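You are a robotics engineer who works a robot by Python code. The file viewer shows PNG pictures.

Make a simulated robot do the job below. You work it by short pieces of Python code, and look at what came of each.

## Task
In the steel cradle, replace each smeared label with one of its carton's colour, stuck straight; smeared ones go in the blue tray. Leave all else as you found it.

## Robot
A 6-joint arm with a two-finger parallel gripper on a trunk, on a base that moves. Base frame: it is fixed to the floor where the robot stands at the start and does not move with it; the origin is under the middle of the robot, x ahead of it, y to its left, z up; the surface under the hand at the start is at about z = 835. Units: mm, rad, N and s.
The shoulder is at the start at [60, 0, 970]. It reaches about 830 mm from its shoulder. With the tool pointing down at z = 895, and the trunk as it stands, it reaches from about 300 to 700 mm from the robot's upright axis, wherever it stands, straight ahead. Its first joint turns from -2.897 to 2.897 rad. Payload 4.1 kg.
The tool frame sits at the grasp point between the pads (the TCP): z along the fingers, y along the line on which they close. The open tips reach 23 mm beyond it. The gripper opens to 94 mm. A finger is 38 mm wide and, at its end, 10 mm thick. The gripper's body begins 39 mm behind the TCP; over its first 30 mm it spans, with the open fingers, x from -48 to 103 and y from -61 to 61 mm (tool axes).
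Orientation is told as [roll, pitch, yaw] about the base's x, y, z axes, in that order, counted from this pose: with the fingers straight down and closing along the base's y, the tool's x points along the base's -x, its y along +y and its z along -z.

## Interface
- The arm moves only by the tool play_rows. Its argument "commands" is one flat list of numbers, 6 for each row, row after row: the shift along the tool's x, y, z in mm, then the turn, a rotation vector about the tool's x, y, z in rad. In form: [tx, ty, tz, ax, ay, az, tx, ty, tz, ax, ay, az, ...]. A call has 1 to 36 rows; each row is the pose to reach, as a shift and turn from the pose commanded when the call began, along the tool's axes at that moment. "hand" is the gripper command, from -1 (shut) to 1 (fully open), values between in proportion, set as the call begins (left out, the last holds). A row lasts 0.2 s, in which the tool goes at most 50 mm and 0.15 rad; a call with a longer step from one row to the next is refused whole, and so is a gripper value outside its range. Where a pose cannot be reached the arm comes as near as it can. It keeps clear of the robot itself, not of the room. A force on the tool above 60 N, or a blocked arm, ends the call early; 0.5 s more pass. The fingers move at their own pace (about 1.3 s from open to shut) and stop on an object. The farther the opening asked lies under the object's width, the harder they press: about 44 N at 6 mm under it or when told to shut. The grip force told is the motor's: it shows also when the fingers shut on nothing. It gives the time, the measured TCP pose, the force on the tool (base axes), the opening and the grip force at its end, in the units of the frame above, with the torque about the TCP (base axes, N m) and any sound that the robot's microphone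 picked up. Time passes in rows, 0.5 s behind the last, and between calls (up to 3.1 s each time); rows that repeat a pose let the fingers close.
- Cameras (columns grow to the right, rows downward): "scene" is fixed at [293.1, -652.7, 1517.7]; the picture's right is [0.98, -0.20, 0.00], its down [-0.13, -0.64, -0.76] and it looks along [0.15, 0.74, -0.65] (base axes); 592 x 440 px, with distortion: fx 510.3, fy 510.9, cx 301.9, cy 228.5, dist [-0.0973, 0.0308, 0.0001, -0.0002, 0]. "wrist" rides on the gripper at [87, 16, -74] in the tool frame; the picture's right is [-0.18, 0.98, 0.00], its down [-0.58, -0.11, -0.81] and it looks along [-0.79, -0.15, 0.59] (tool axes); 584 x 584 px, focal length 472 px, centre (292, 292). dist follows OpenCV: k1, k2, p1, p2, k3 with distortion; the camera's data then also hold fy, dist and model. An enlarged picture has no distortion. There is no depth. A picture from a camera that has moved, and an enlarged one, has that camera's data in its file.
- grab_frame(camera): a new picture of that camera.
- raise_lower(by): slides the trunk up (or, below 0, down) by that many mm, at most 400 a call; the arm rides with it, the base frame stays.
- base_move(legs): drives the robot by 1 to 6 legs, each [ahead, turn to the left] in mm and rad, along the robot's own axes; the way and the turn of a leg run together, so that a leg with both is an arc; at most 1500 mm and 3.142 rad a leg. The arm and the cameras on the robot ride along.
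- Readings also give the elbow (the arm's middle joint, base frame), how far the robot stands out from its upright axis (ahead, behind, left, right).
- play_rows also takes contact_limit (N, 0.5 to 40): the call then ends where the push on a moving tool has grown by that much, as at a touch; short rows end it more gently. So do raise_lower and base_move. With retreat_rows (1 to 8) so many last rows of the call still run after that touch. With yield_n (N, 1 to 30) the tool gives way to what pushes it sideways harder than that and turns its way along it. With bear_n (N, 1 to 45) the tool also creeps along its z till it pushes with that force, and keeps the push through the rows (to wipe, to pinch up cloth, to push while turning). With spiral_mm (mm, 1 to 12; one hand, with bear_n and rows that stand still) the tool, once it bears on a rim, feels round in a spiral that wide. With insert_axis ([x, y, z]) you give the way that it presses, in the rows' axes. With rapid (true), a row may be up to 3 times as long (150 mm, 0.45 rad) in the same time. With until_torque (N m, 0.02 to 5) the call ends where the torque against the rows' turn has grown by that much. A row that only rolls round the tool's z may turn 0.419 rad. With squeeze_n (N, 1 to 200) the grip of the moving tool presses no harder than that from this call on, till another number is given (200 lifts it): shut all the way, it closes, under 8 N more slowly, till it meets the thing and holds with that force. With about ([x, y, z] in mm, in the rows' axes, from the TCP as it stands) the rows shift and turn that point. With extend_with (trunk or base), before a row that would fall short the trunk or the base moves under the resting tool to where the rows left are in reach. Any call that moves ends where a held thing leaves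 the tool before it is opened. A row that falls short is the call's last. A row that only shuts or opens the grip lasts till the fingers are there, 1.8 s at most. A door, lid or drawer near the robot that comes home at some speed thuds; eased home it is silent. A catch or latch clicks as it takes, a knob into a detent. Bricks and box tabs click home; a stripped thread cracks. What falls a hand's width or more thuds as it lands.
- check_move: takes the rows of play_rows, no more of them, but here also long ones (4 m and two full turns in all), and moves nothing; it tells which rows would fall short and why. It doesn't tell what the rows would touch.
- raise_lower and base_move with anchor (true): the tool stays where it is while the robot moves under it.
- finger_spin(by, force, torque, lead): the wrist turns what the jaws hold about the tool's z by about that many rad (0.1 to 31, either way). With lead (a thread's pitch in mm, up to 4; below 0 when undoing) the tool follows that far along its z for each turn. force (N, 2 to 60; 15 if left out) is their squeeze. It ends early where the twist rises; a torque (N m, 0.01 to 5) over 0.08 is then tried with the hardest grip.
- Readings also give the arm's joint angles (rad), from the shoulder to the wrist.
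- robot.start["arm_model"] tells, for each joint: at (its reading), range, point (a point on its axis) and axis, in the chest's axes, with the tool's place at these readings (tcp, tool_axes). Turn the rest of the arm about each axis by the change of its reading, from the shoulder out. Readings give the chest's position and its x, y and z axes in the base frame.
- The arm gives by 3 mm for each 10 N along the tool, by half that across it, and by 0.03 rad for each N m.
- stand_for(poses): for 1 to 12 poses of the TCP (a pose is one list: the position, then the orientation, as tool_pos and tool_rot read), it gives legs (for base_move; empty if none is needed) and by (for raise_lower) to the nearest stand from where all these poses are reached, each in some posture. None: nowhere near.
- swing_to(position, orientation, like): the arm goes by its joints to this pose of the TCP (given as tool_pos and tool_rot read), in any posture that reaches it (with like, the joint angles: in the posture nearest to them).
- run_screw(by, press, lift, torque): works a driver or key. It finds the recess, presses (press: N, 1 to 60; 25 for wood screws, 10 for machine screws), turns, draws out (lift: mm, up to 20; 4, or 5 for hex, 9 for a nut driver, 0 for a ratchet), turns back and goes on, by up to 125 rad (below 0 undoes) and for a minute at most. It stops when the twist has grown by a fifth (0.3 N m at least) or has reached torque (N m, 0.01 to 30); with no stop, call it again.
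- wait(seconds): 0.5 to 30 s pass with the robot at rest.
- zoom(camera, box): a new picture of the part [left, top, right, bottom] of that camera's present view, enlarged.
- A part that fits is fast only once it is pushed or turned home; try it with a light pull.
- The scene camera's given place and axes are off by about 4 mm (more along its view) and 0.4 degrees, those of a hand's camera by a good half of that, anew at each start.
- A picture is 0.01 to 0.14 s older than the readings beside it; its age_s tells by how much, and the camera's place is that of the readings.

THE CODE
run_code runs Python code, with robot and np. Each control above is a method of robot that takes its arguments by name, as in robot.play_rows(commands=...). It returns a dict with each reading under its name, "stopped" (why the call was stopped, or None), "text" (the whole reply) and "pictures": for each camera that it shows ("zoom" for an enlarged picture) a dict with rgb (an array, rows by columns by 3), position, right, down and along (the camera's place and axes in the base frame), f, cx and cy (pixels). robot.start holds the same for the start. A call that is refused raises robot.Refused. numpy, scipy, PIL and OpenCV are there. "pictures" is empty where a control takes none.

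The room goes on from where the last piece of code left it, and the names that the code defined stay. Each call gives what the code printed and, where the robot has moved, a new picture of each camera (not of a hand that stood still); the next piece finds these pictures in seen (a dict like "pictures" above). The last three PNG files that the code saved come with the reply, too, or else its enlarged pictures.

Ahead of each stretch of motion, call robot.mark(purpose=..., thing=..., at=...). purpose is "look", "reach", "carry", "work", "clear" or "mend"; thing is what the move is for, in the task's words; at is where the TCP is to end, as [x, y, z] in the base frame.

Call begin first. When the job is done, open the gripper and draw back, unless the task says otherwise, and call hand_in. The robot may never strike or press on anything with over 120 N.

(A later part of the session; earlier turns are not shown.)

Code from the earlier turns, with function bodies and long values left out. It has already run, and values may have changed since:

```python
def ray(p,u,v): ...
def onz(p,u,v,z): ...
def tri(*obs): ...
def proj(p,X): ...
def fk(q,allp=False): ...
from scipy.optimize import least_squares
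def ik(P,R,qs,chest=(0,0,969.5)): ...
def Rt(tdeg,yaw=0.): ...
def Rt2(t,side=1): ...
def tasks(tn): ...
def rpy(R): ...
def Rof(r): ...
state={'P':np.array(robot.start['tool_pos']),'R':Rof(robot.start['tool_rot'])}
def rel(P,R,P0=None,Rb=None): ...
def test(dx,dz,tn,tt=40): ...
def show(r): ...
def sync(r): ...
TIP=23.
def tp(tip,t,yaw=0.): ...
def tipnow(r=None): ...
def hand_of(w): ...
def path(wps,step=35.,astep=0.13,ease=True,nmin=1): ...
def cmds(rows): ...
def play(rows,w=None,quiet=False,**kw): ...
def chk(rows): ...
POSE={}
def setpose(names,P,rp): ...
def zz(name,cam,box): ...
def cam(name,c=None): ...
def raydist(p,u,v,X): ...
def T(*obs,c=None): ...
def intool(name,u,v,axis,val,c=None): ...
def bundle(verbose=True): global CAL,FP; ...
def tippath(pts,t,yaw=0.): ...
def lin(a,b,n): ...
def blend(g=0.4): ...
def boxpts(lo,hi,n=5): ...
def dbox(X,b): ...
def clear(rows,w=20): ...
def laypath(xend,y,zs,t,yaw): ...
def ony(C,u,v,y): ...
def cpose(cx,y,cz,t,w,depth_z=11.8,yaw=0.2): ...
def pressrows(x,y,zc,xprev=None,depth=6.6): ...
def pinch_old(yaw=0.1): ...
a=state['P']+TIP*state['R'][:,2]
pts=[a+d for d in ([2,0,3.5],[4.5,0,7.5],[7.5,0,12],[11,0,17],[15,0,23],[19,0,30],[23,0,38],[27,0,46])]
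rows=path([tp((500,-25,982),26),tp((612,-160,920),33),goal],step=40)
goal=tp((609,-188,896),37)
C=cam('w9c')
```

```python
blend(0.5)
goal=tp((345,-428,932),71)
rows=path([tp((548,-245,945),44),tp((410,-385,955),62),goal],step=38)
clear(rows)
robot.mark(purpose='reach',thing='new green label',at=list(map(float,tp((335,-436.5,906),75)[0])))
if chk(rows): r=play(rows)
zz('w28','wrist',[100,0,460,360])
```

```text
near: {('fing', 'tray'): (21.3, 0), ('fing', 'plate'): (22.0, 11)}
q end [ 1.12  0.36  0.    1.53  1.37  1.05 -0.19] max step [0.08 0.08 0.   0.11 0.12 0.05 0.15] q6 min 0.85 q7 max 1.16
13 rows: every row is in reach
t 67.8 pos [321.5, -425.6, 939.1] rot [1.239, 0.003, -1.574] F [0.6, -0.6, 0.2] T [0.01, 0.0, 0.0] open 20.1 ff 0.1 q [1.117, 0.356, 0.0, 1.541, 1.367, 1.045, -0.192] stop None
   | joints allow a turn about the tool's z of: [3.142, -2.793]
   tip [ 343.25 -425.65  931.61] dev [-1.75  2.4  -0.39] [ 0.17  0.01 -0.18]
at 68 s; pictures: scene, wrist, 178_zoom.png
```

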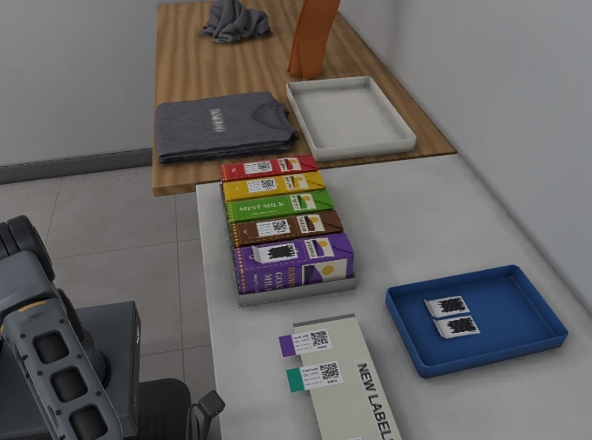

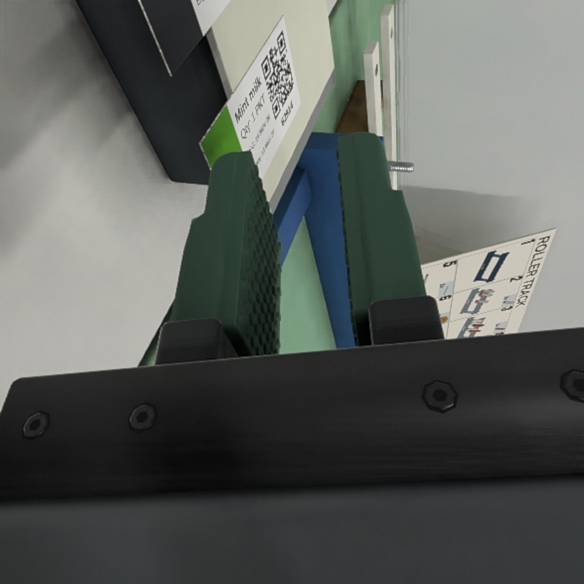

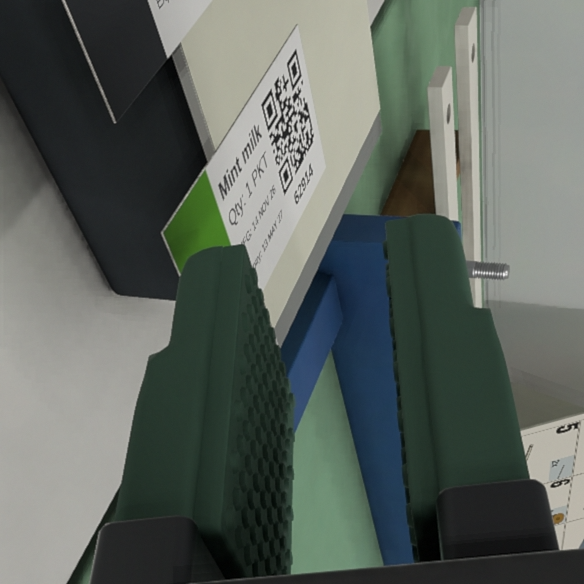

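```python
C=cam('w28')
for zl in (895.5,896.6):
    g=[onz(C,*q,zl) for q in [(162,234),(205,171),(297,25),(326,163),(114,122)]];print(g,np.linalg.norm(g[0]-g[2]),np.linalg.norm(g[3]-g[2]))
print('block',onz(C,113,293,835),'mat edge',onz(C,120,485,835),onz(C,70,583,835))
blend(0.8)
goal=tp((340,-438,903),75)
rows=path([tp((338,-435,915),73.5),goal],step=12)
clear(rows)
robot.mark(purpose='reach',thing='new green label',at=list(map(float,goal[0])))
r=play(rows)
zz('w29','wrist',[200,0,480,280])
```

```text
[array([ 357.87, -423.12,  895.5 ]), array([ 378.46, -423.48,  895.5 ]), array([ 435.53, -422.44,  895.5 ]), array([ 436.73, -460.49,  895.5 ]), array([ 357.61, -400.06,  895.5 ])] 77.66014875296364 38.075446242787024
[array([ 356.55, -422.  ,  896.6 ]), array([ 376.87, -422.36,  896.6 ]), array([ 433.19, -421.33,  896.6 ]), array([ 434.38, -458.89,  896.6 ]), array([ 356.29, -399.25,  896.6 ])] 76.64548475378066 37.57797379165535
block [ 398.18 -480.85  835.  ] mat edge [ 360.19 -530.48  835.  ] [ 324.   -532.56  835.  ]
near: {('fing', 'plate'): (15.2, 4)}
q end [ 1.14  0.42  0.    1.58  1.49  1.08 -0.35] max step [0.01 0.02 0.   0.01 0.04 0.01 0.05] q6 min 1.05 q7 max -0.21
t 69.1 pos [318.5, -440.1, 909.7] rot [1.307, -0.001, -1.566] F [-0.9, 0.4, -0.2] T [0.02, 0.02, 0.01] open 20.1 ff 0.1 q [1.145, 0.428, 0.0, 1.564, 1.485, 1.082, -0.342] stop None
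   | joints allow a turn about the tool's z of: [3.316, -2.618]
   tip [ 340.7 -440.   903.7] dev [ 0.72 -2.1   0.75] [-0.06  0.11  0.27]
at 69 s; pictures: scene, wrist, 181_zoom.png
```

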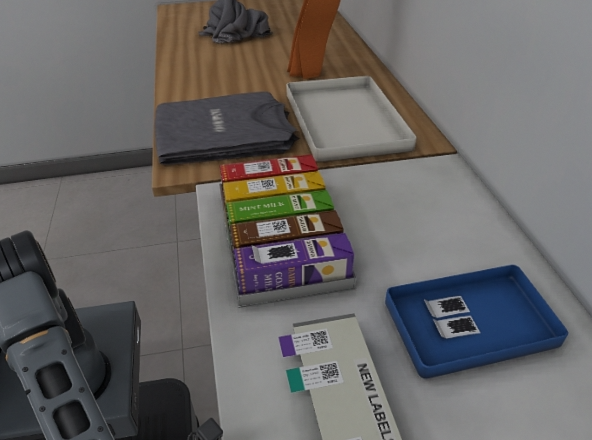

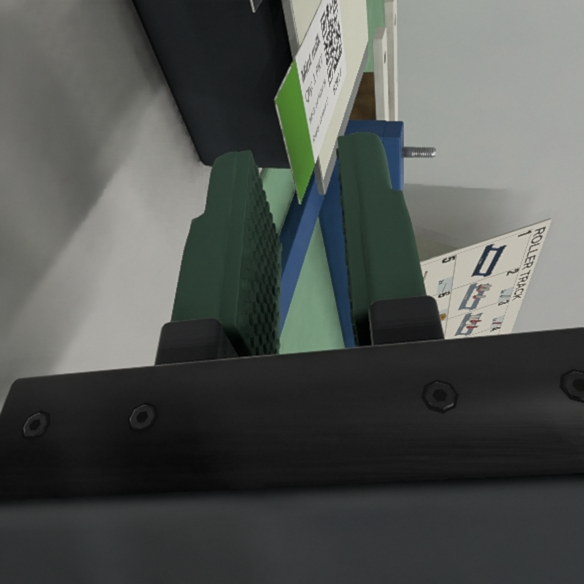

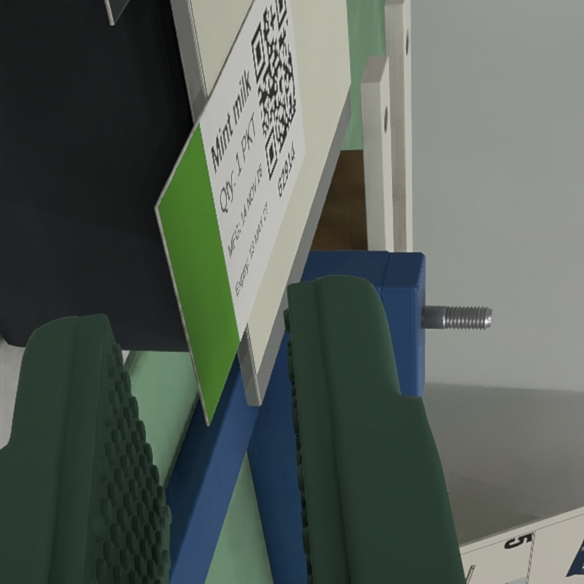

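```python
def fitlabel(name,pts,x0):
    C=cam(name)
    def f(x):
        c,s=np.cos(np.radians(x[3])),np.sin(np.radians(x[3]))
        return np.concatenate([proj(C,x[:3]+np.array([c*a-s*b,s*a+c*b,0]))-np.array([u,v]) for a,b,u,v in pts])
    s=least_squares(f,np.array(x0,float));return s.x,np.abs(s.fun).max()
g,e=fitlabel('w29',[(0,19,157,208),(0,-19,209,426),(19.8,19,201,122),(19.8,-19,240,337),(76.2,-19,305,165)],[355,-440,896,0]);print(g,e,g[:3]-tipnow())
g2,e=fitlabel('w9',[(0,19,118,139),(0,-19,154,294),(19.8,19,146,80),(19.8,-19,174,235),(76.2,-19,220,110)],[355,-318,896,0]);print('red was',g2,e)
```

```text
[ 358.21 -439.6   895.65   -1.14] 6.143455264108582 [17.5   0.4  -8.05]
red was [ 356.63 -320.49  895.19   -1.11] 1.9044574122611664
at 69 s; pictures: none, as the robot has not moved
```

```python
blend(0.5)
y=-438.3
goal=tp((366.3,y,900.6),75,0.1)
robot.mark(purpose='reach',thing='new green label',at=list(map(float,goal[0])))
rows=[tp(p,75,0.1) for p in [(345,y,902),(353,y,901),(360,y,900.6),(364.5,y,900.6)]]+[goal]
r=play(rows)
zz('w30','wrist',[220,80,400,260])
```

```text
t 70.4 pos [343.4, -438.9, 904.1] rot [1.307, -0.001, -1.566] F [0.1, 0.2, -0.8] T [0.0, 0.03, -0.01] open 20.1 ff 0.0 q [1.096, 0.463, 0.0, 1.52, 1.497, 1.038, -0.33] stop None
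   | joints allow a turn about the tool's z of: [3.316, -2.618]
   tip [ 365.6 -438.8  898.1] dev [-0.68 -0.56 -2.45] [-0.06  0.11  0.17]
at 70 s; pictures: scene, wrist, 184_zoom.png
```

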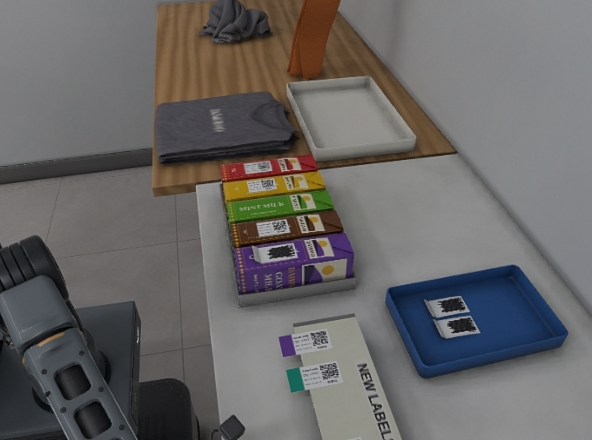

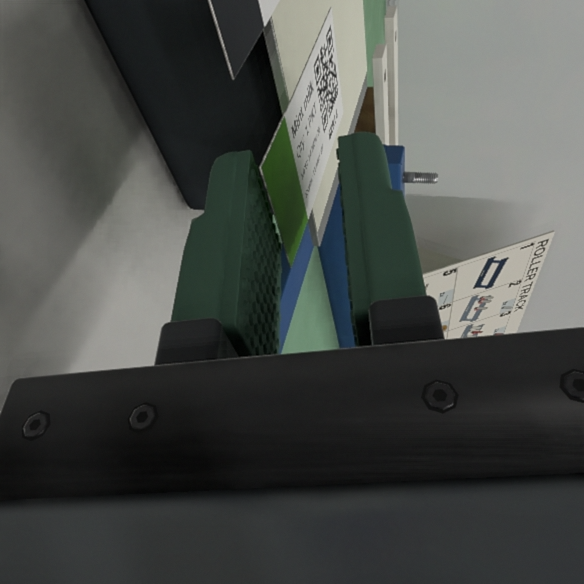

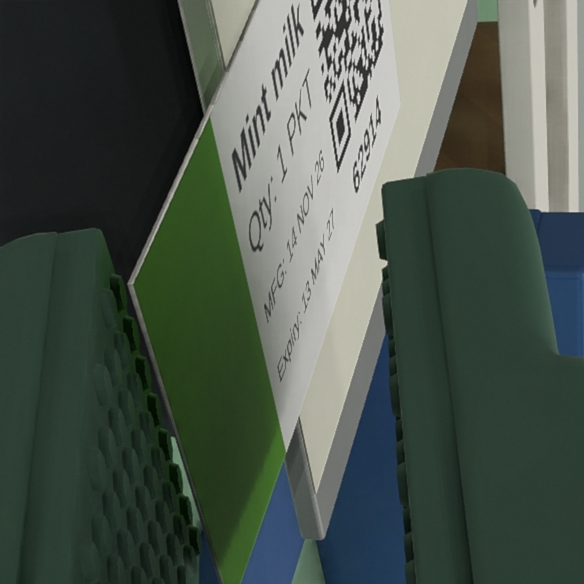

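```python
goal=(state['P']+[0.8,0,3.6],state['R'])
robot.mark(purpose='work',thing='pinch the new green label and peel it off its backing',at=list(map(float,goal[0]+[6,0,42])))
r=play([goal]*4,w=0)
zz('w31','wrist',[200,0,440,240])
if r['stopped'] is None and r['opening']<1.5:
    a=state['P']+TIP*state['R'][:,2]
    rows=[tp(a+[0.5,0,4],75),tp(a+[1.5,0,12],74.5),tp(a+[3,0,22],74),tp(a+[4.5,0,32],73),tp(a+[6,0,42],72)]
    r=play(rows,contact_limit=10)
    zz('w32','wrist',[180,0,420,240])
```

```text
t 71.6 pos [343.2, -440.4, 909.1] rot [1.307, -0.001, -1.566] F [-0.2, 0.4, 0.3] T [-0.01, 0.0, -0.02] open 0.0 ff 41.4 q [1.096, 0.459, 0.0, 1.513, 1.492, 1.04, -0.318] stop None
   | mean force: [-0.21, 0.39, 0.1]
   | joints allow a turn about the tool's z of: [3.316, -2.618]
   tip [ 365.4 -440.3  903.1] dev [-1.68 -2.06 -1.05] [-0.06  0.11  0.17]
t 73.8 pos [350.0, -439.0, 953.9] rot [1.26, -0.001, -1.576] F [0.0, -0.9, -0.2] T [0.03, 0.01, -0.01] open 0.0 ff 41.3 q [1.079, 0.426, 0.0, 1.405, 1.358, 1.026, -0.12] stop None
   | joints allow a turn about the tool's z of: [3.142, -2.793]
   tip [ 371.9  -439.12  946.87] dev [-1.23 -0.7   0.59] [-0.06 -0.19 -0.3 ]
at 74 s; pictures: scene, wrist, 187_zoom.png, 189_zoom.png
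```

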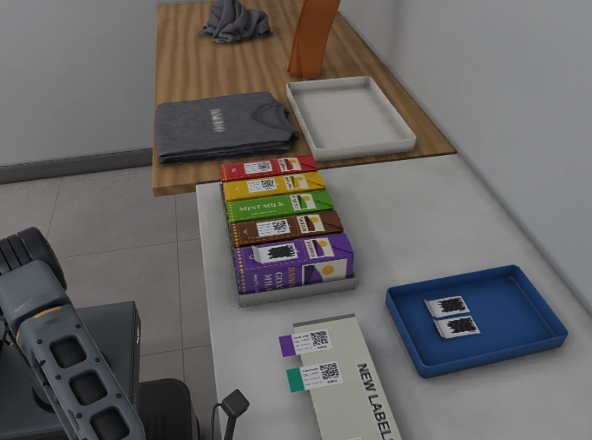

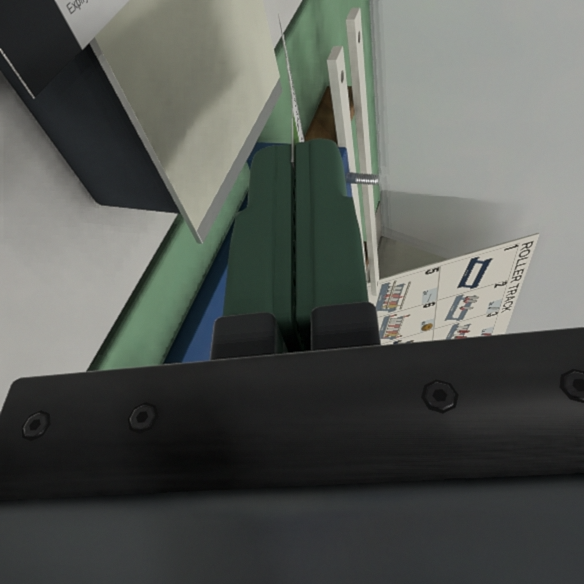

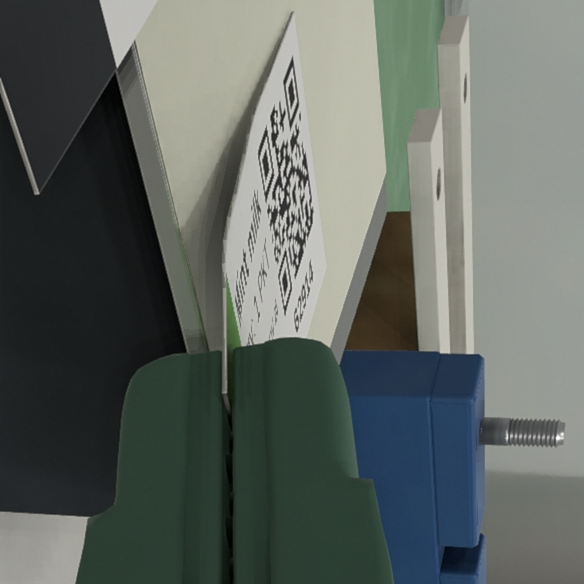

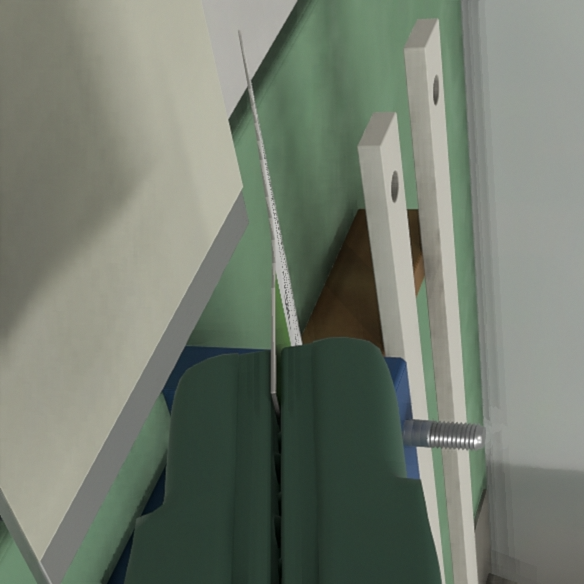

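```python
blend(0.4)
t=52
goal=tp((359,109,972),t,0.3)
rows=path([tp((368,-300,995),66),tp((364,-60,1000),t+4),tp((360,60,992),t),goal],step=38)
clear(rows,0)
robot.mark(purpose='carry',thing='new green label to the green carton',at=list(map(float,goal[0])))
if chk(rows): r=play(rows)
zz('w33','wrist',[60,0,460,400]);zz('s33','scene',[225,165,305,225])
```

```text
near: {}
q end [-0.41 -0.32  0.    2.01 -0.53  0.65  2.26] max step [0.15 0.1  0.   0.08 0.22 0.06 0.27] q6 min 0.57 q7 max 2.26
17 rows: every row is in reach
t 77.7 pos [337.3, 109.3, 989.1] rot [0.903, -0.002, -1.567] F [0.6, 0.1, 0.6] T [0.0, 0.01, 0.04] open 0.0 ff 41.9 q [-0.407, -0.319, 0.0, 1.995, -0.522, 0.672, 2.251] stop None
   | joints allow a turn about the tool's z of: [0.698, -5.236]
   tip [355.36 109.34 974.86] dev [-3.58  0.39  2.94] [-0.12  0.26 -0.08]
at 78 s; pictures: scene, wrist, 193_zoom.png, 194_zoom.png
```

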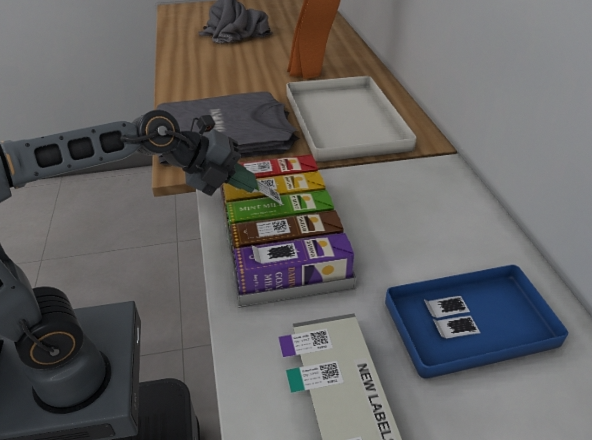

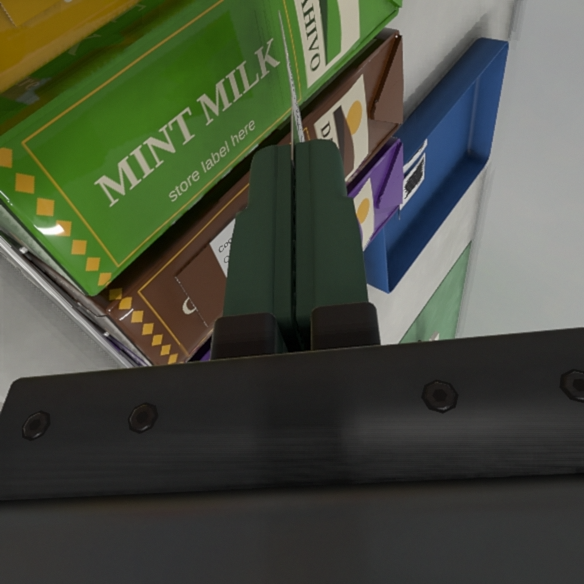

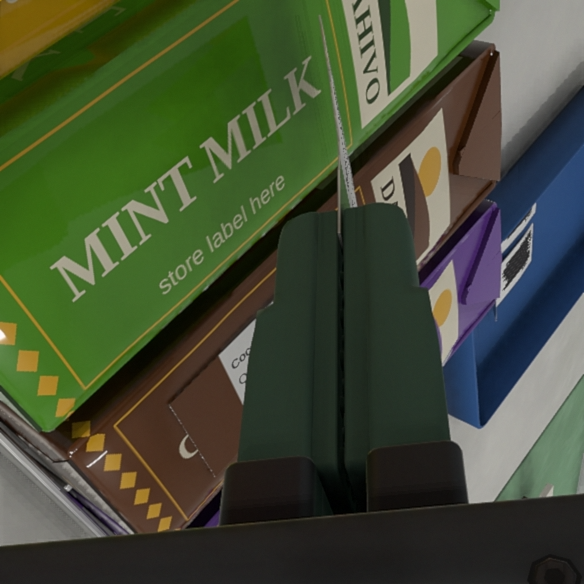

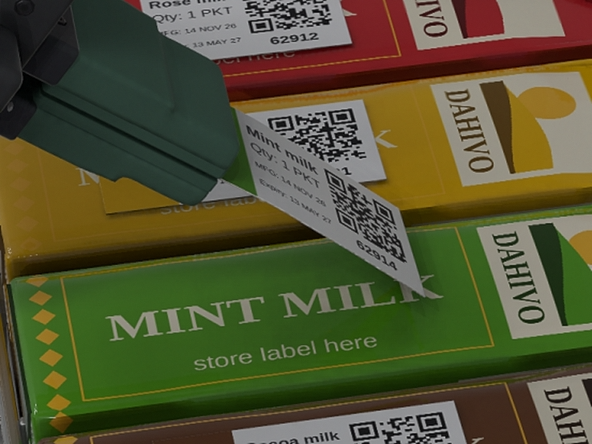

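```python
P,R=POSE['s33']
X,e=T(('w33',321,15),('s33',398,208));print('far corner +y',X,e,R.T@(X-P))
C=cam('s33')
fr=[onz(C,*q,918.2) for q in [(62,277),(82,401),(493,342),(456,227)]];print('frame',fr,np.degrees(np.arctan2(*(fr[2]-fr[1])[1::-1])),np.degrees(np.arctan2(*(fr[3]-fr[0])[1::-1])),np.mean(fr,0))
print('band in tool plane',intool('s33',236,108,1,0),intool('s33',253,195,1,0),'end',intool('s33',398,208,1,-3.6),intool('s33',426,297,1,-3.6))
print('red was',intool('s13b',195,53,1,0),intool('s13b',216,137,1,0),'end',intool('s13b',381,149,1,-3.6),intool('s13b',405,231,1,-3.6))
print('start',intool('w33',340,237,0,21))
```

```text
far corner +y [406.54 129.57 932.39] [0.77, 0.77] [20.12 -1.58 89.52]
frame [array([317.77, 135.29, 918.2 ]), array([317.55,  83.59, 918.2 ]), array([422.9,  86.4, 918.2]), array([422.36, 136.24, 918.2 ])] 1.5235498719808505 0.5212623360711859 [370.14 110.38 918.2 ]
band in tool plane [24.09  0.   36.52] [-14.94   0.    34.99] end [22.54 -3.6  90.9 ] [-15.65  -3.6   91.64]
red was [18.68  0.   32.28] [-19.89   0.    32.48] end [16.41 -3.6  87.11] [-21.19  -3.6   87.07]
start [21.    3.87 11.39]
at 78 s; pictures: none, as the robot has not moved
```

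```python
blend(0.75)
def lay(xend,y,dz0,yaw,t=52,zs=919.5):
    L=dz0+76.2-TIP;s,c=np.sin(np.radians(90-t)),np.cos(np.radians(90-t))
    x0=xend-(L*c-3.6*s);z0=zs+L*s+3.6*c
    x1=xend-41.6-(L-42.4)*c;z1=zs+(L-42.4)*s+6
    pts=[(x0,z0+4),(x0,z0)]+[(x0+(x1-x0)*fx,z0+(z1-z0)*fz) for fx,fz in [(0.33,0.22),(0.64,0.48),(0.87,0.76),(1,1)]]
    return [tp((x,y,z),t,yaw) for x,z in pts]
def letgo(xend,y,dz0,yaw,w=26,zs=919.7):
    out=[]
    for t,z,ww in [(51,946,w*0.4),(48,945.5,w),(43,944,w),(36,942,w),(29,940,w),(22,938.5,w),(16,938,w)]:
        out.append(cpose(xend-np.sqrt(76.2**2-(z-zs)**2),y,z,t,ww,dz0,yaw))
    return out
y=109.3
rows=lay(408.3,y,13.8,0.3)
print([P+TIP*R[:,2] for P,R in rows])
robot.mark(purpose='carry',thing='new green label onto the green carton',at=list(map(float,rows[-1][0])))
r=play(rows)
zz('s34','scene',[225,165,305,225])
```

```text
[array([357.72, 109.3 , 967.59]), array([357.72, 109.3 , 963.59]), array([354.29, 109.3 , 958.54]), array([351.06, 109.3 , 952.57]), array([348.67, 109.3 , 946.15]), array([347.31, 109.3 , 940.65])]
t 79.5 pos [330.8, 108.0, 952.6] rot [0.903, -0.002, -1.565] F [-0.6, 0.2, -0.3] T [0.02, -0.04, 0.04] open 0.0 ff 41.7 q [-0.412, -0.339, 0.0, 2.119, -0.6, 0.585, 2.349] stop None
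   | joints allow a turn about the tool's z of: [0.524, -5.236]
   tip [348.86 108.08 938.36] dev [ 1.61 -1.21 -2.21] [-0.12  0.26  0.03]
at 80 s; pictures: scene, wrist, 197_zoom.png
```

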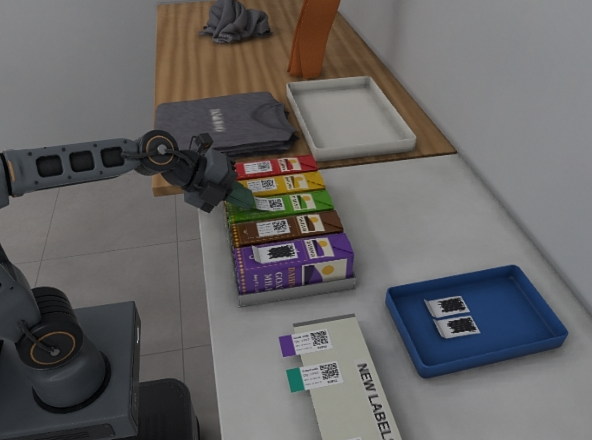

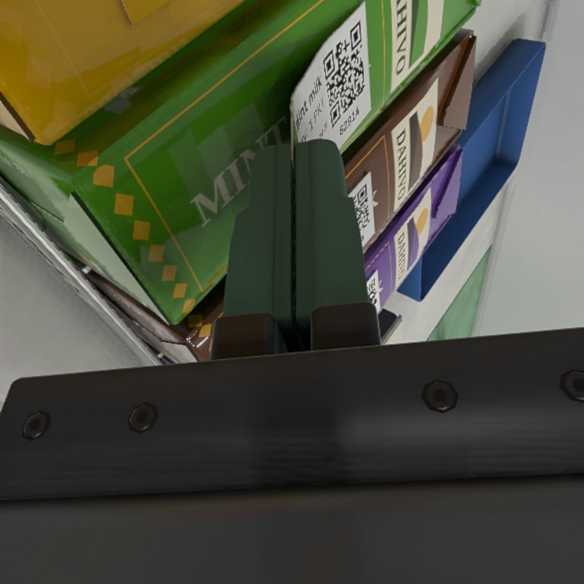

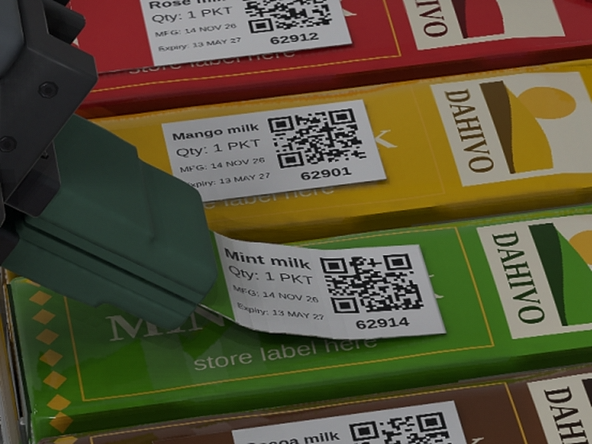

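```python
C=cam('s34');print([onz(C,*q,920) for q in [(420,244),(445,333),(330,337)]])
blend(0.4)
y=109.0
rows=letgo(408.3,y,13.8,0.3)
robot.mark(purpose='work',thing='lay the new green label on the green carton',at=list(map(float,rows[-1][0])))
r=play(rows,w=26)
zz('w35','wrist',[200,0,560,360]);zz('s35','scene',[225,165,305,225])
```

```text
[array([411.36, 128.46, 920.  ]), array([411.17,  90.22, 920.  ]), array([382.13,  94.43, 920.  ])]
t 81.4 pos [342.1, 109.3, 953.2] rot [0.279, 0.001, -1.561] F [-1.1, 0.2, 0.5] T [0.03, 0.03, -0.02] open 26.0 ff 0.0 q [-0.3, -0.035, 0.0, 1.656, -0.08, 1.253, 1.876] stop None
   | joints allow a turn about the tool's z of: [1.047, -4.887]
   tip [348.43 109.38 931.09] dev [-0.92  0.25 -1.65] [0.06 0.01 0.26]
at 81 s; pictures: scene, wrist, 200_zoom.png, 201_zoom.png
```

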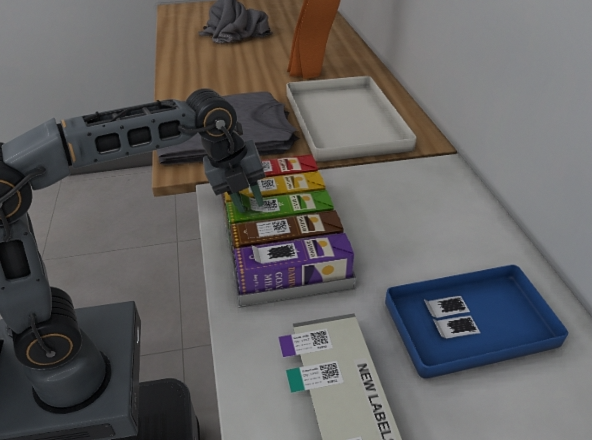

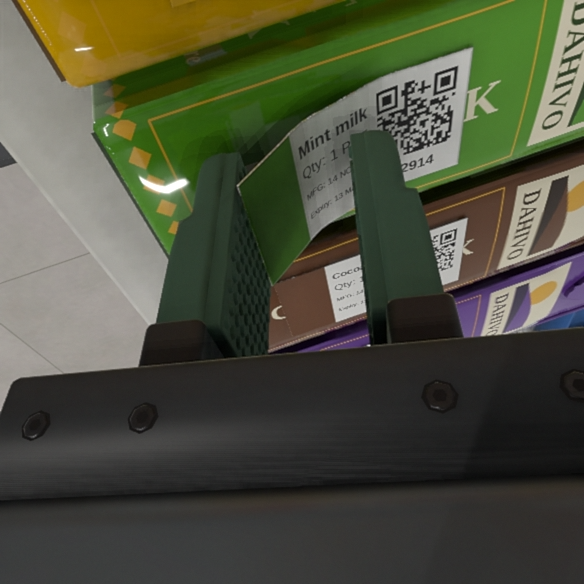

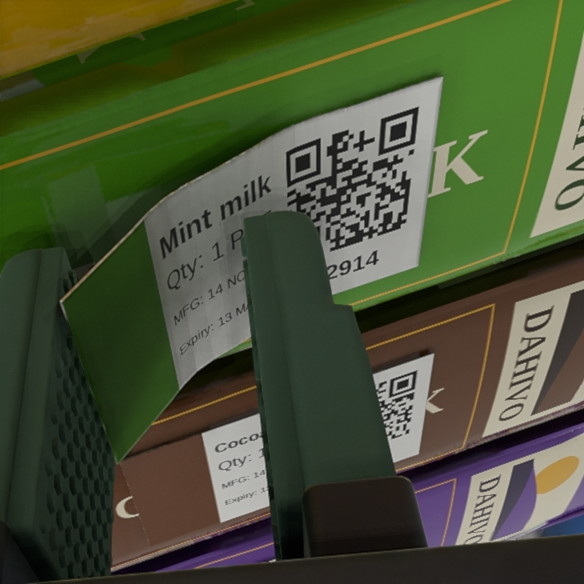

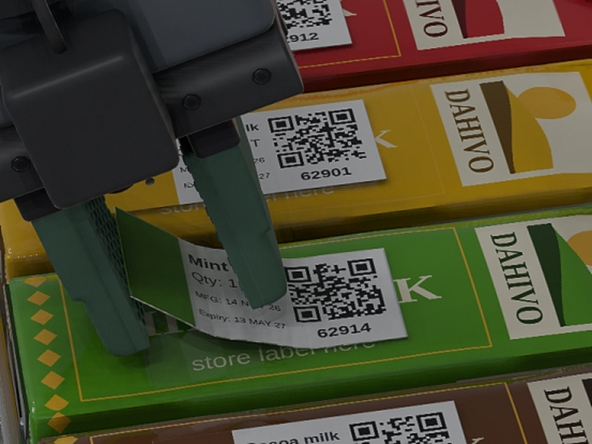

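```python
print('end',T(('w35',443,76),('s35',384,248)),T(('w35',419,265),('s35',408,337)))
print('start',T(('w35',61,301),('s35',116,208)),T(('w35',118,464),('s35',132,298)))
print('band',T(('w35',146,215),('s35',181,238)),T(('w35',179,389),('s35',196,329)))
Cw=cam('w35');Cs=cam('s35')
print('far edge',[ony(Cw,*q,129.3) for q in [(61,301),(146,215),(190,182),(235,157),(285,128),(330,111),(443,76)]])
print('near edge',[ony(Cs,*q,91) for q in [(132,298),(196,329),(230,340),(270,343),(300,346),(350,343),(408,337)]])
zz('s35b','scene',[238,188,286,224]);zz('w35b','wrist',[225,40,405,220])
```

```text
end (array([402.34, 128.96, 920.08]), [0.58, 0.58]) (array([402.28,  91.12, 919.82]), [0.63, 0.63])
start (array([333.53, 128.83, 943.04]), [0.49, 0.49]) (array([333.27,  90.71, 943.12]), [0.52, 0.52])
band (array([349.52, 129.27, 930.8 ]), [0.52, 0.52]) (array([348.56,  90.96, 930.77]), [0.58, 0.58])
far edge [array([334.03, 129.3 , 943.67]), array([350.02, 129.3 , 930.9 ]), array([358.38, 129.3 , 926.41]), array([366.57, 129.3 , 923.86]), array([376.09, 129.3 , 920.61]), array([383.88, 129.3 , 920.04]), array([402.63, 129.3 , 920.69])]
near edge [array([332.77,  91.  , 942.9 ]), array([347.99,  91.  , 930.66]), array([356.31,  91.  , 925.81]), array([366.36,  91.  , 923.24]), array([373.94,  91.  , 921.06]), array([386.74,  91.  , 920.  ]), array([401.7 ,  91.  , 919.58])]
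at 81 s; pictures: 203_zoom.png, 204_zoom.png
```

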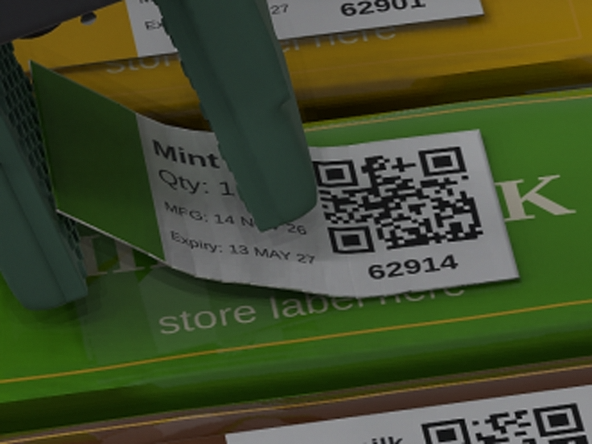

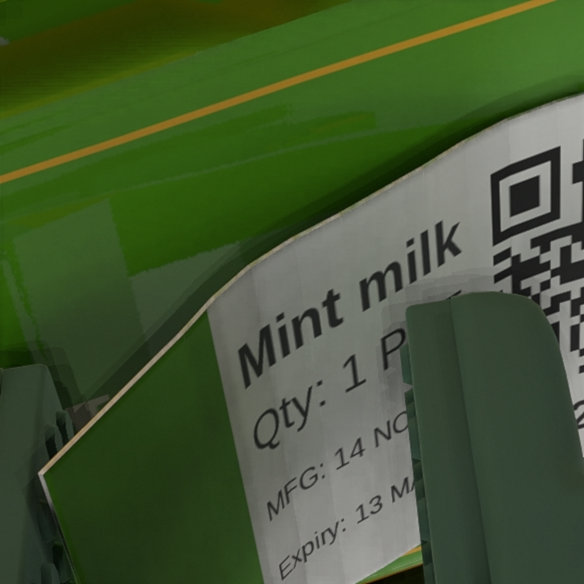

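```python
blend(0.4)
c0=state['P']+state['R']@np.array([0,-13,7.3]);print(c0)
y=109.3
rows=[cpose(x,y,z,t,26,7.3,0.2) for t,x,z in [(12,331.6,943),(6,331.2,943),(0,330.6,942.5),(-3,330.2,940.5),(-3,330,937),(-3,330,933.5),(-3,330,930.8),(-3,330,930.8)]]
robot.mark(purpose='work',thing='press the new green label down',at=list(map(float,rows[-1][0])))
r=play(rows)
zz('w36','wrist',[200,0,560,360]);zz('s36','scene',[225,165,305,225])
```

```text
[332.17 109.08 943.59]
t 83.1 pos [344.8, 109.3, 944.2] rot [-0.035, -0.001, -1.569] F [0.7, 0.1, 12.8] T [-0.03, -0.24, -0.01] open 26.0 ff 0.0 q [-0.265, 0.145, 0.0, 1.459, 0.01, 1.571, 1.834] stop None
   | joints allow a turn about the tool's z of: [1.047, -4.712]
   tip [344.   109.28 921.21] dev [ 1.44 -0.05  6.79] [-0.05 -0.99 -0.1 ]
at 83 s; pictures: scene, wrist, 206_zoom.png, 207_zoom.png
```

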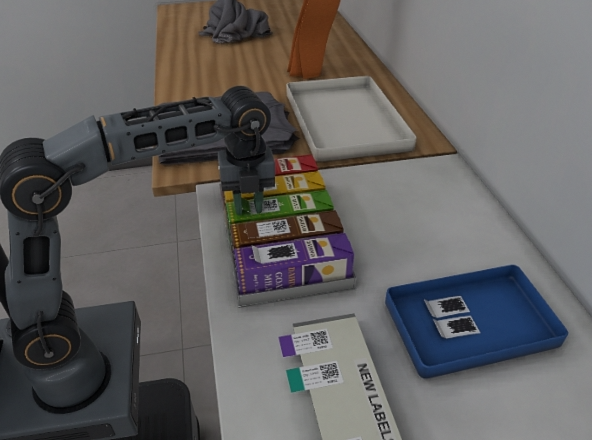

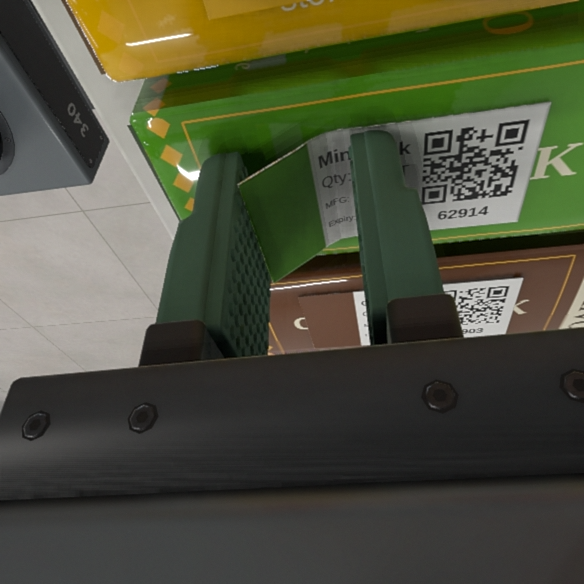

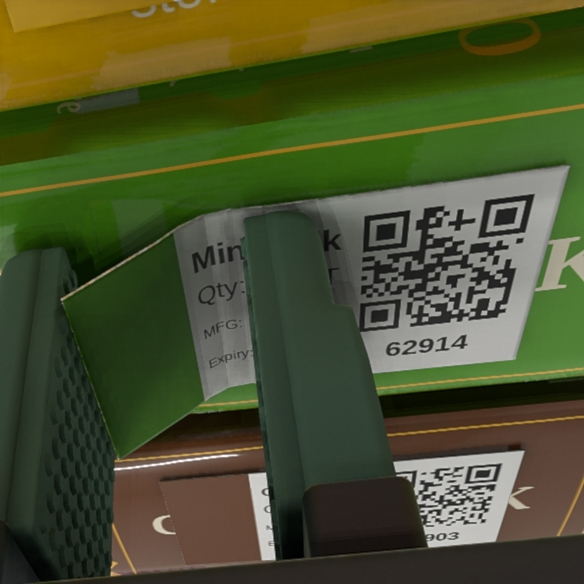

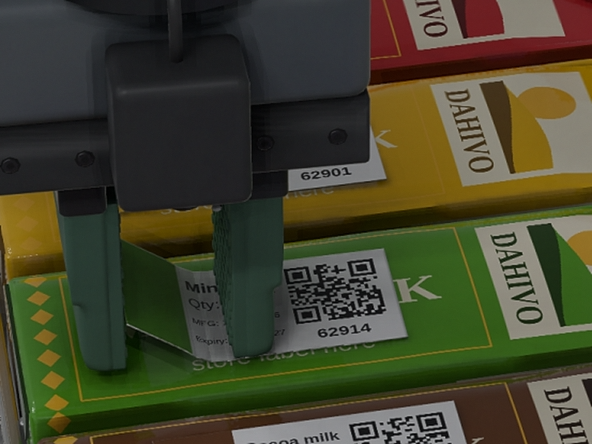

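```python
rows=[cpose(x,y,z,t,26,7.3,0.2) for t,x,z in [(-3,330,938.5),(-2.5,328,941),(-2,324,942),(-1,321,943)]]
robot.mark(purpose='clear',thing='end of the new green label',at=list(map(float,rows[-1][0])))
r=play(rows)
zz('w37','wrist',[200,0,560,360]);zz('s37','scene',[225,165,305,225])
```

```text
t 84.3 pos [335.5, 109.7, 948.2] rot [-0.016, 0.003, -1.569] F [-0.3, -0.9, 0.7] T [0.02, -0.02, -0.01] open 26.0 ff 0.0 q [-0.271, 0.103, 0.0, 1.492, 0.007, 1.559, 1.84] stop None
   | joints allow a turn about the tool's z of: [1.047, -4.712]
   tip [335.13 109.77 925.2 ] dev [ 1.37  0.35 -1.87] [ 0.17 -0.08 -0.1 ]
at 84 s; pictures: scene, wrist, 210_zoom.png, 211_zoom.png
```

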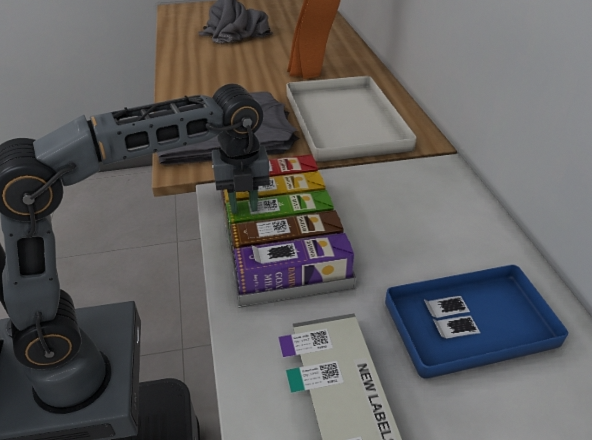

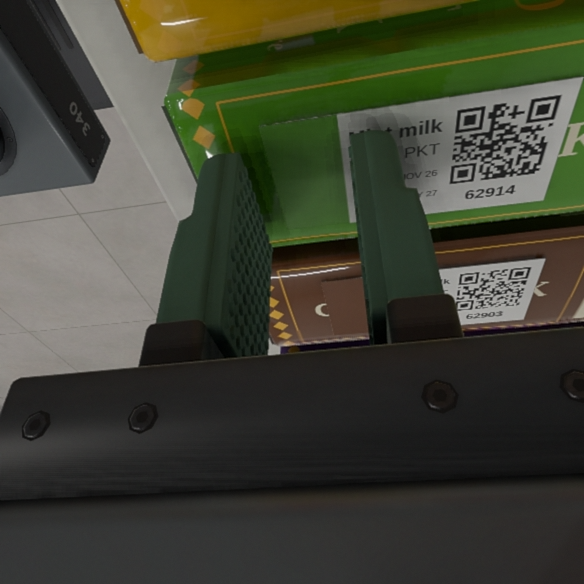

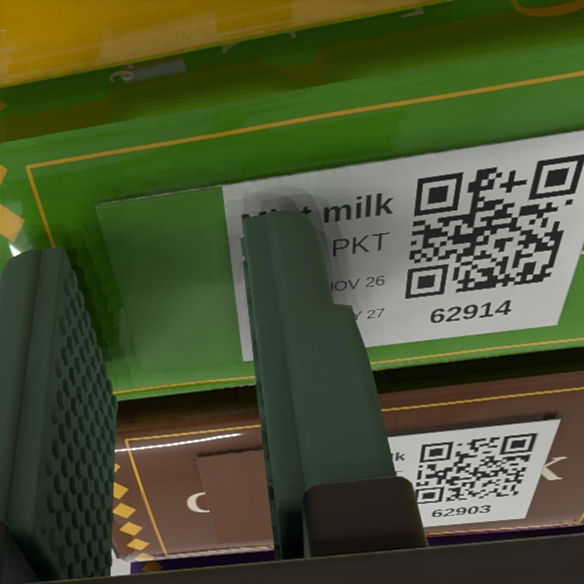

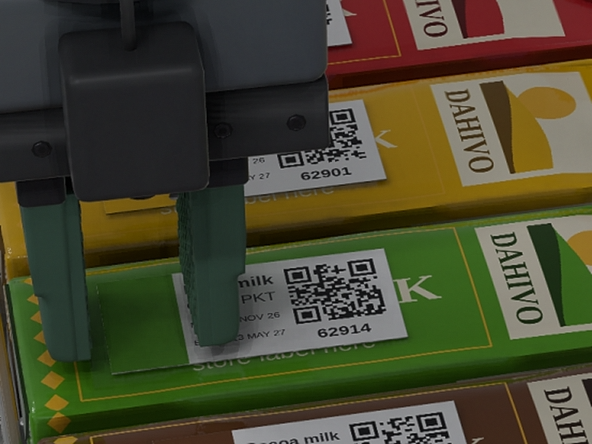

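```python
y=109.8
robot.mark(purpose='work',thing='press the new green label down',at=[392,y,942])
r=play([tp((335,y,927),0,0.2),tp((335.5,y,926.5),0,0.2),tp((336,y,924.5),0,0.2)]+pressrows(336,y,920),w=1.5,quiet=True);print(r['wrist_force'],tipnow(),r['opening'],r['stopped'])
xp=336
for x in (355,373.5,392):
    r=play(pressrows(x,y,920,xp),quiet=True);print(r['wrist_force'],tipnow(),r['stopped']);xp=x
    if r['stopped']: break
zz('w38','wrist',[0,0,400,400]);zz('s38','scene',[225,165,305,225])
```

```text
[0.9, 0.0, 14.7] [337.81 110.2  918.9 ] 0.2 None
[0.4, 0.8, 15.0] [357.   109.08 919.  ] None
[2.3, 0.6, 12.8] [374.85 107.98 920.6 ] None
[0.8, 0.2, 12.9] [393.5  108.22 919.9 ] None
at 90 s; pictures: scene, wrist, 217_zoom.png, 218_zoom.png
```

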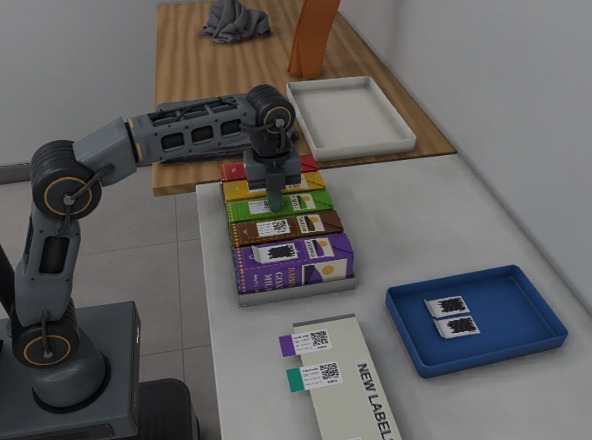

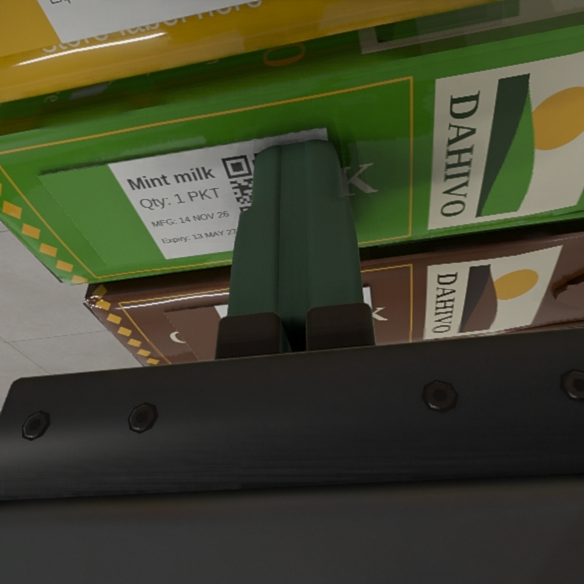

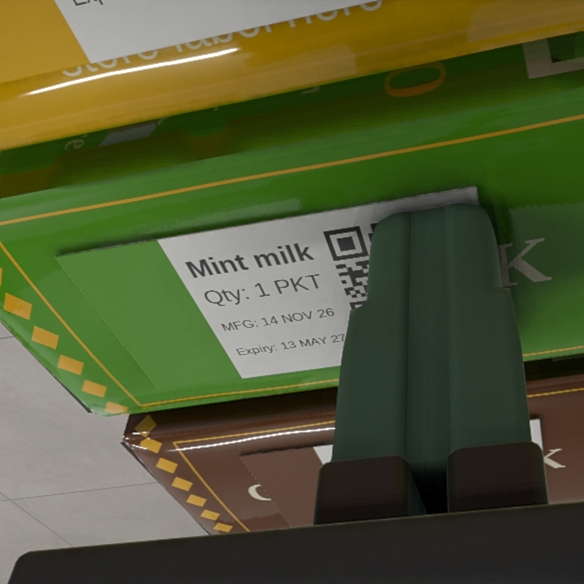

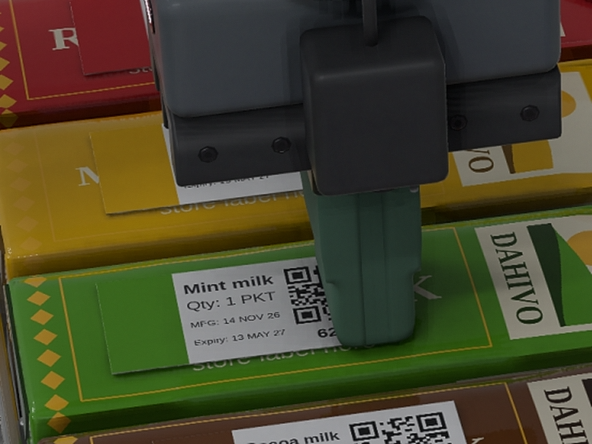

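```python
goal=tp((338,-22.5,941),20,0.1)
rows=[tp((392,109.8,925),0,0.2)]
sP,sR=state['P'],state['R'];state['P'],state['R']=rows[0]
rows+=path([tp((384,90,948),4),tp((342,2,955),16),goal],step=32)
state['P'],state['R']=sP,sR
clear(rows,18)
robot.mark(purpose='reach',thing='tab of the smeared label on the purple carton',at=list(map(float,goal[0])))
if chk(rows):
    r=play(rows,w=18)
zz('w39','wrist',[180,0,540,360]);zz('s39','scene',[210,180,330,270])
```

```text
near: {('fing', 'cartons'): (0.0, 0)}
q end [ 0.07 -0.16  0.    1.77  0.03  1.18  1.5 ] max step [0.06 0.09 0.   0.1  0.02 0.08 0.07] q6 min 1.18 q7 max 1.81
9 rows: every row is in reach
t 91.7 pos [330.4, -21.5, 962.8] rot [0.356, 0.005, -1.57] F [0.1, 0.4, -0.1] T [0.02, 0.01, 0.0] open 18.2 ff 0.0 q [0.072, -0.161, 0.0, 1.77, 0.031, 1.18, 1.494] stop None
   | joints allow a turn about the tool's z of: [1.396, -4.363]
   tip [338.42 -21.39 941.24] dev [0.27 1.01 0.19] [ 0.29 -0.4  -0.06]
at 92 s; pictures: scene, wrist, 222_zoom.png, 223_zoom.png
```

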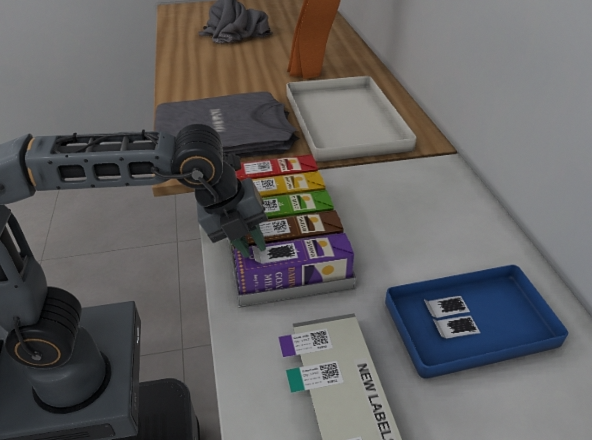

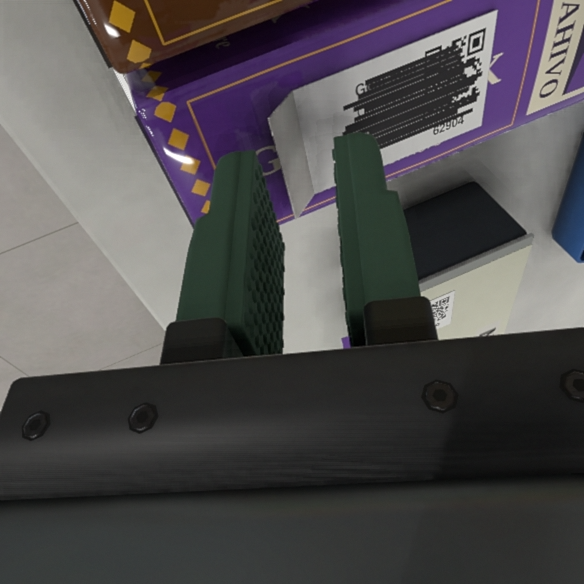

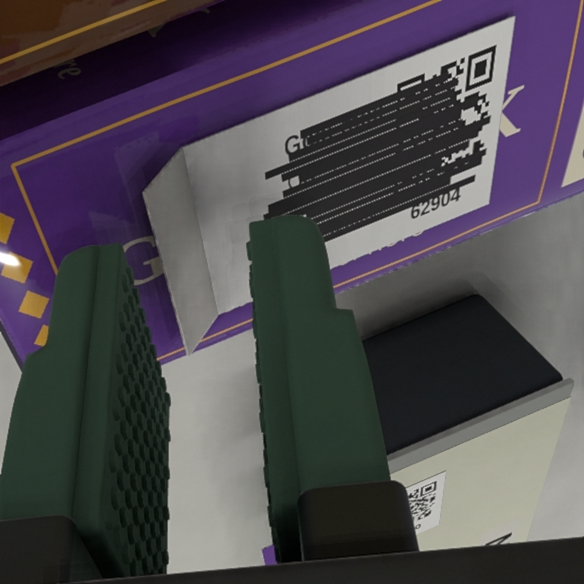

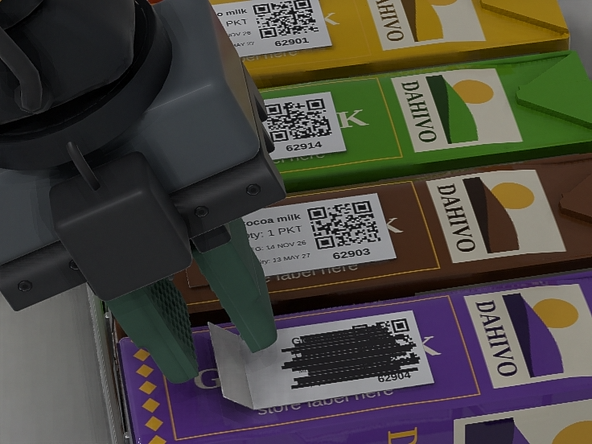

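```python
print('tab',T(('w39',143,191),('s_purple',138,127)),T(('w39',189,355),('s_purple',156,221)))
print('hinge',T(('w39',184,146),('s_purple',177,143)),T(('w39',218,314),('s_purple',196,238)))
print('end',T(('w39',515,16),('s_purple',397,112)),T(('w39',489,204),('s_purple',424,204)))
blend(0.5)
a=state['P']+TIP*state['R'][:,2];b=np.array([342.5,-22.4,928.]);c=np.array([344.5,-22.4,922.5])
robot.mark(purpose='reach',thing='tab of the smeared label on the purple carton',at=list(map(float,tp(c,20)[0])))
rows=tippath(lin(a,b,3)+lin(b,c,5),20,0.1)
r=play(rows,contact_limit=2.5)
zz('w40','wrist',[200,70,380,250])
```

```text
tab (array([338.22,  -4.08, 928.41]), [1.46, 1.46]) (array([338.45, -41.93, 928.51]), [1.76, 1.76])
hinge (array([348.45,  -4.03, 920.53]), [1.31, 1.31]) (array([348.37, -42.11, 920.35]), [1.38, 1.38])
end (array([410.37,  -3.49, 920.91]), [1.14, 1.14]) (array([410.7 , -41.32, 920.81]), [1.27, 1.27])
t 93.5 pos [334.9, -23.3, 947.7] rot [0.354, 0.004, -1.57] F [-0.2, -0.7, -0.1] T [-0.03, -0.01, 0.03] open 18.2 ff 0.2 q [0.072, -0.148, 0.0, 1.801, 0.031, 1.136, 1.492] stop stopped in row 6: the force on the tool changed by as much as was asked; the commanded pose now lies on the row's line, as far along as the tool got
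   | joints allow a turn about the tool's z of: [1.396, -4.363]
   | stopped in row 6: the force on the tool changed by as much as was asked; the commanded pose now lies on the row's line, as far along as the tool got
   tip [342.87 -23.21 926.13] dev [0. 0. 0.] [0. 0. 0.]
at 94 s; pictures: scene, wrist, 226_zoom.png
```

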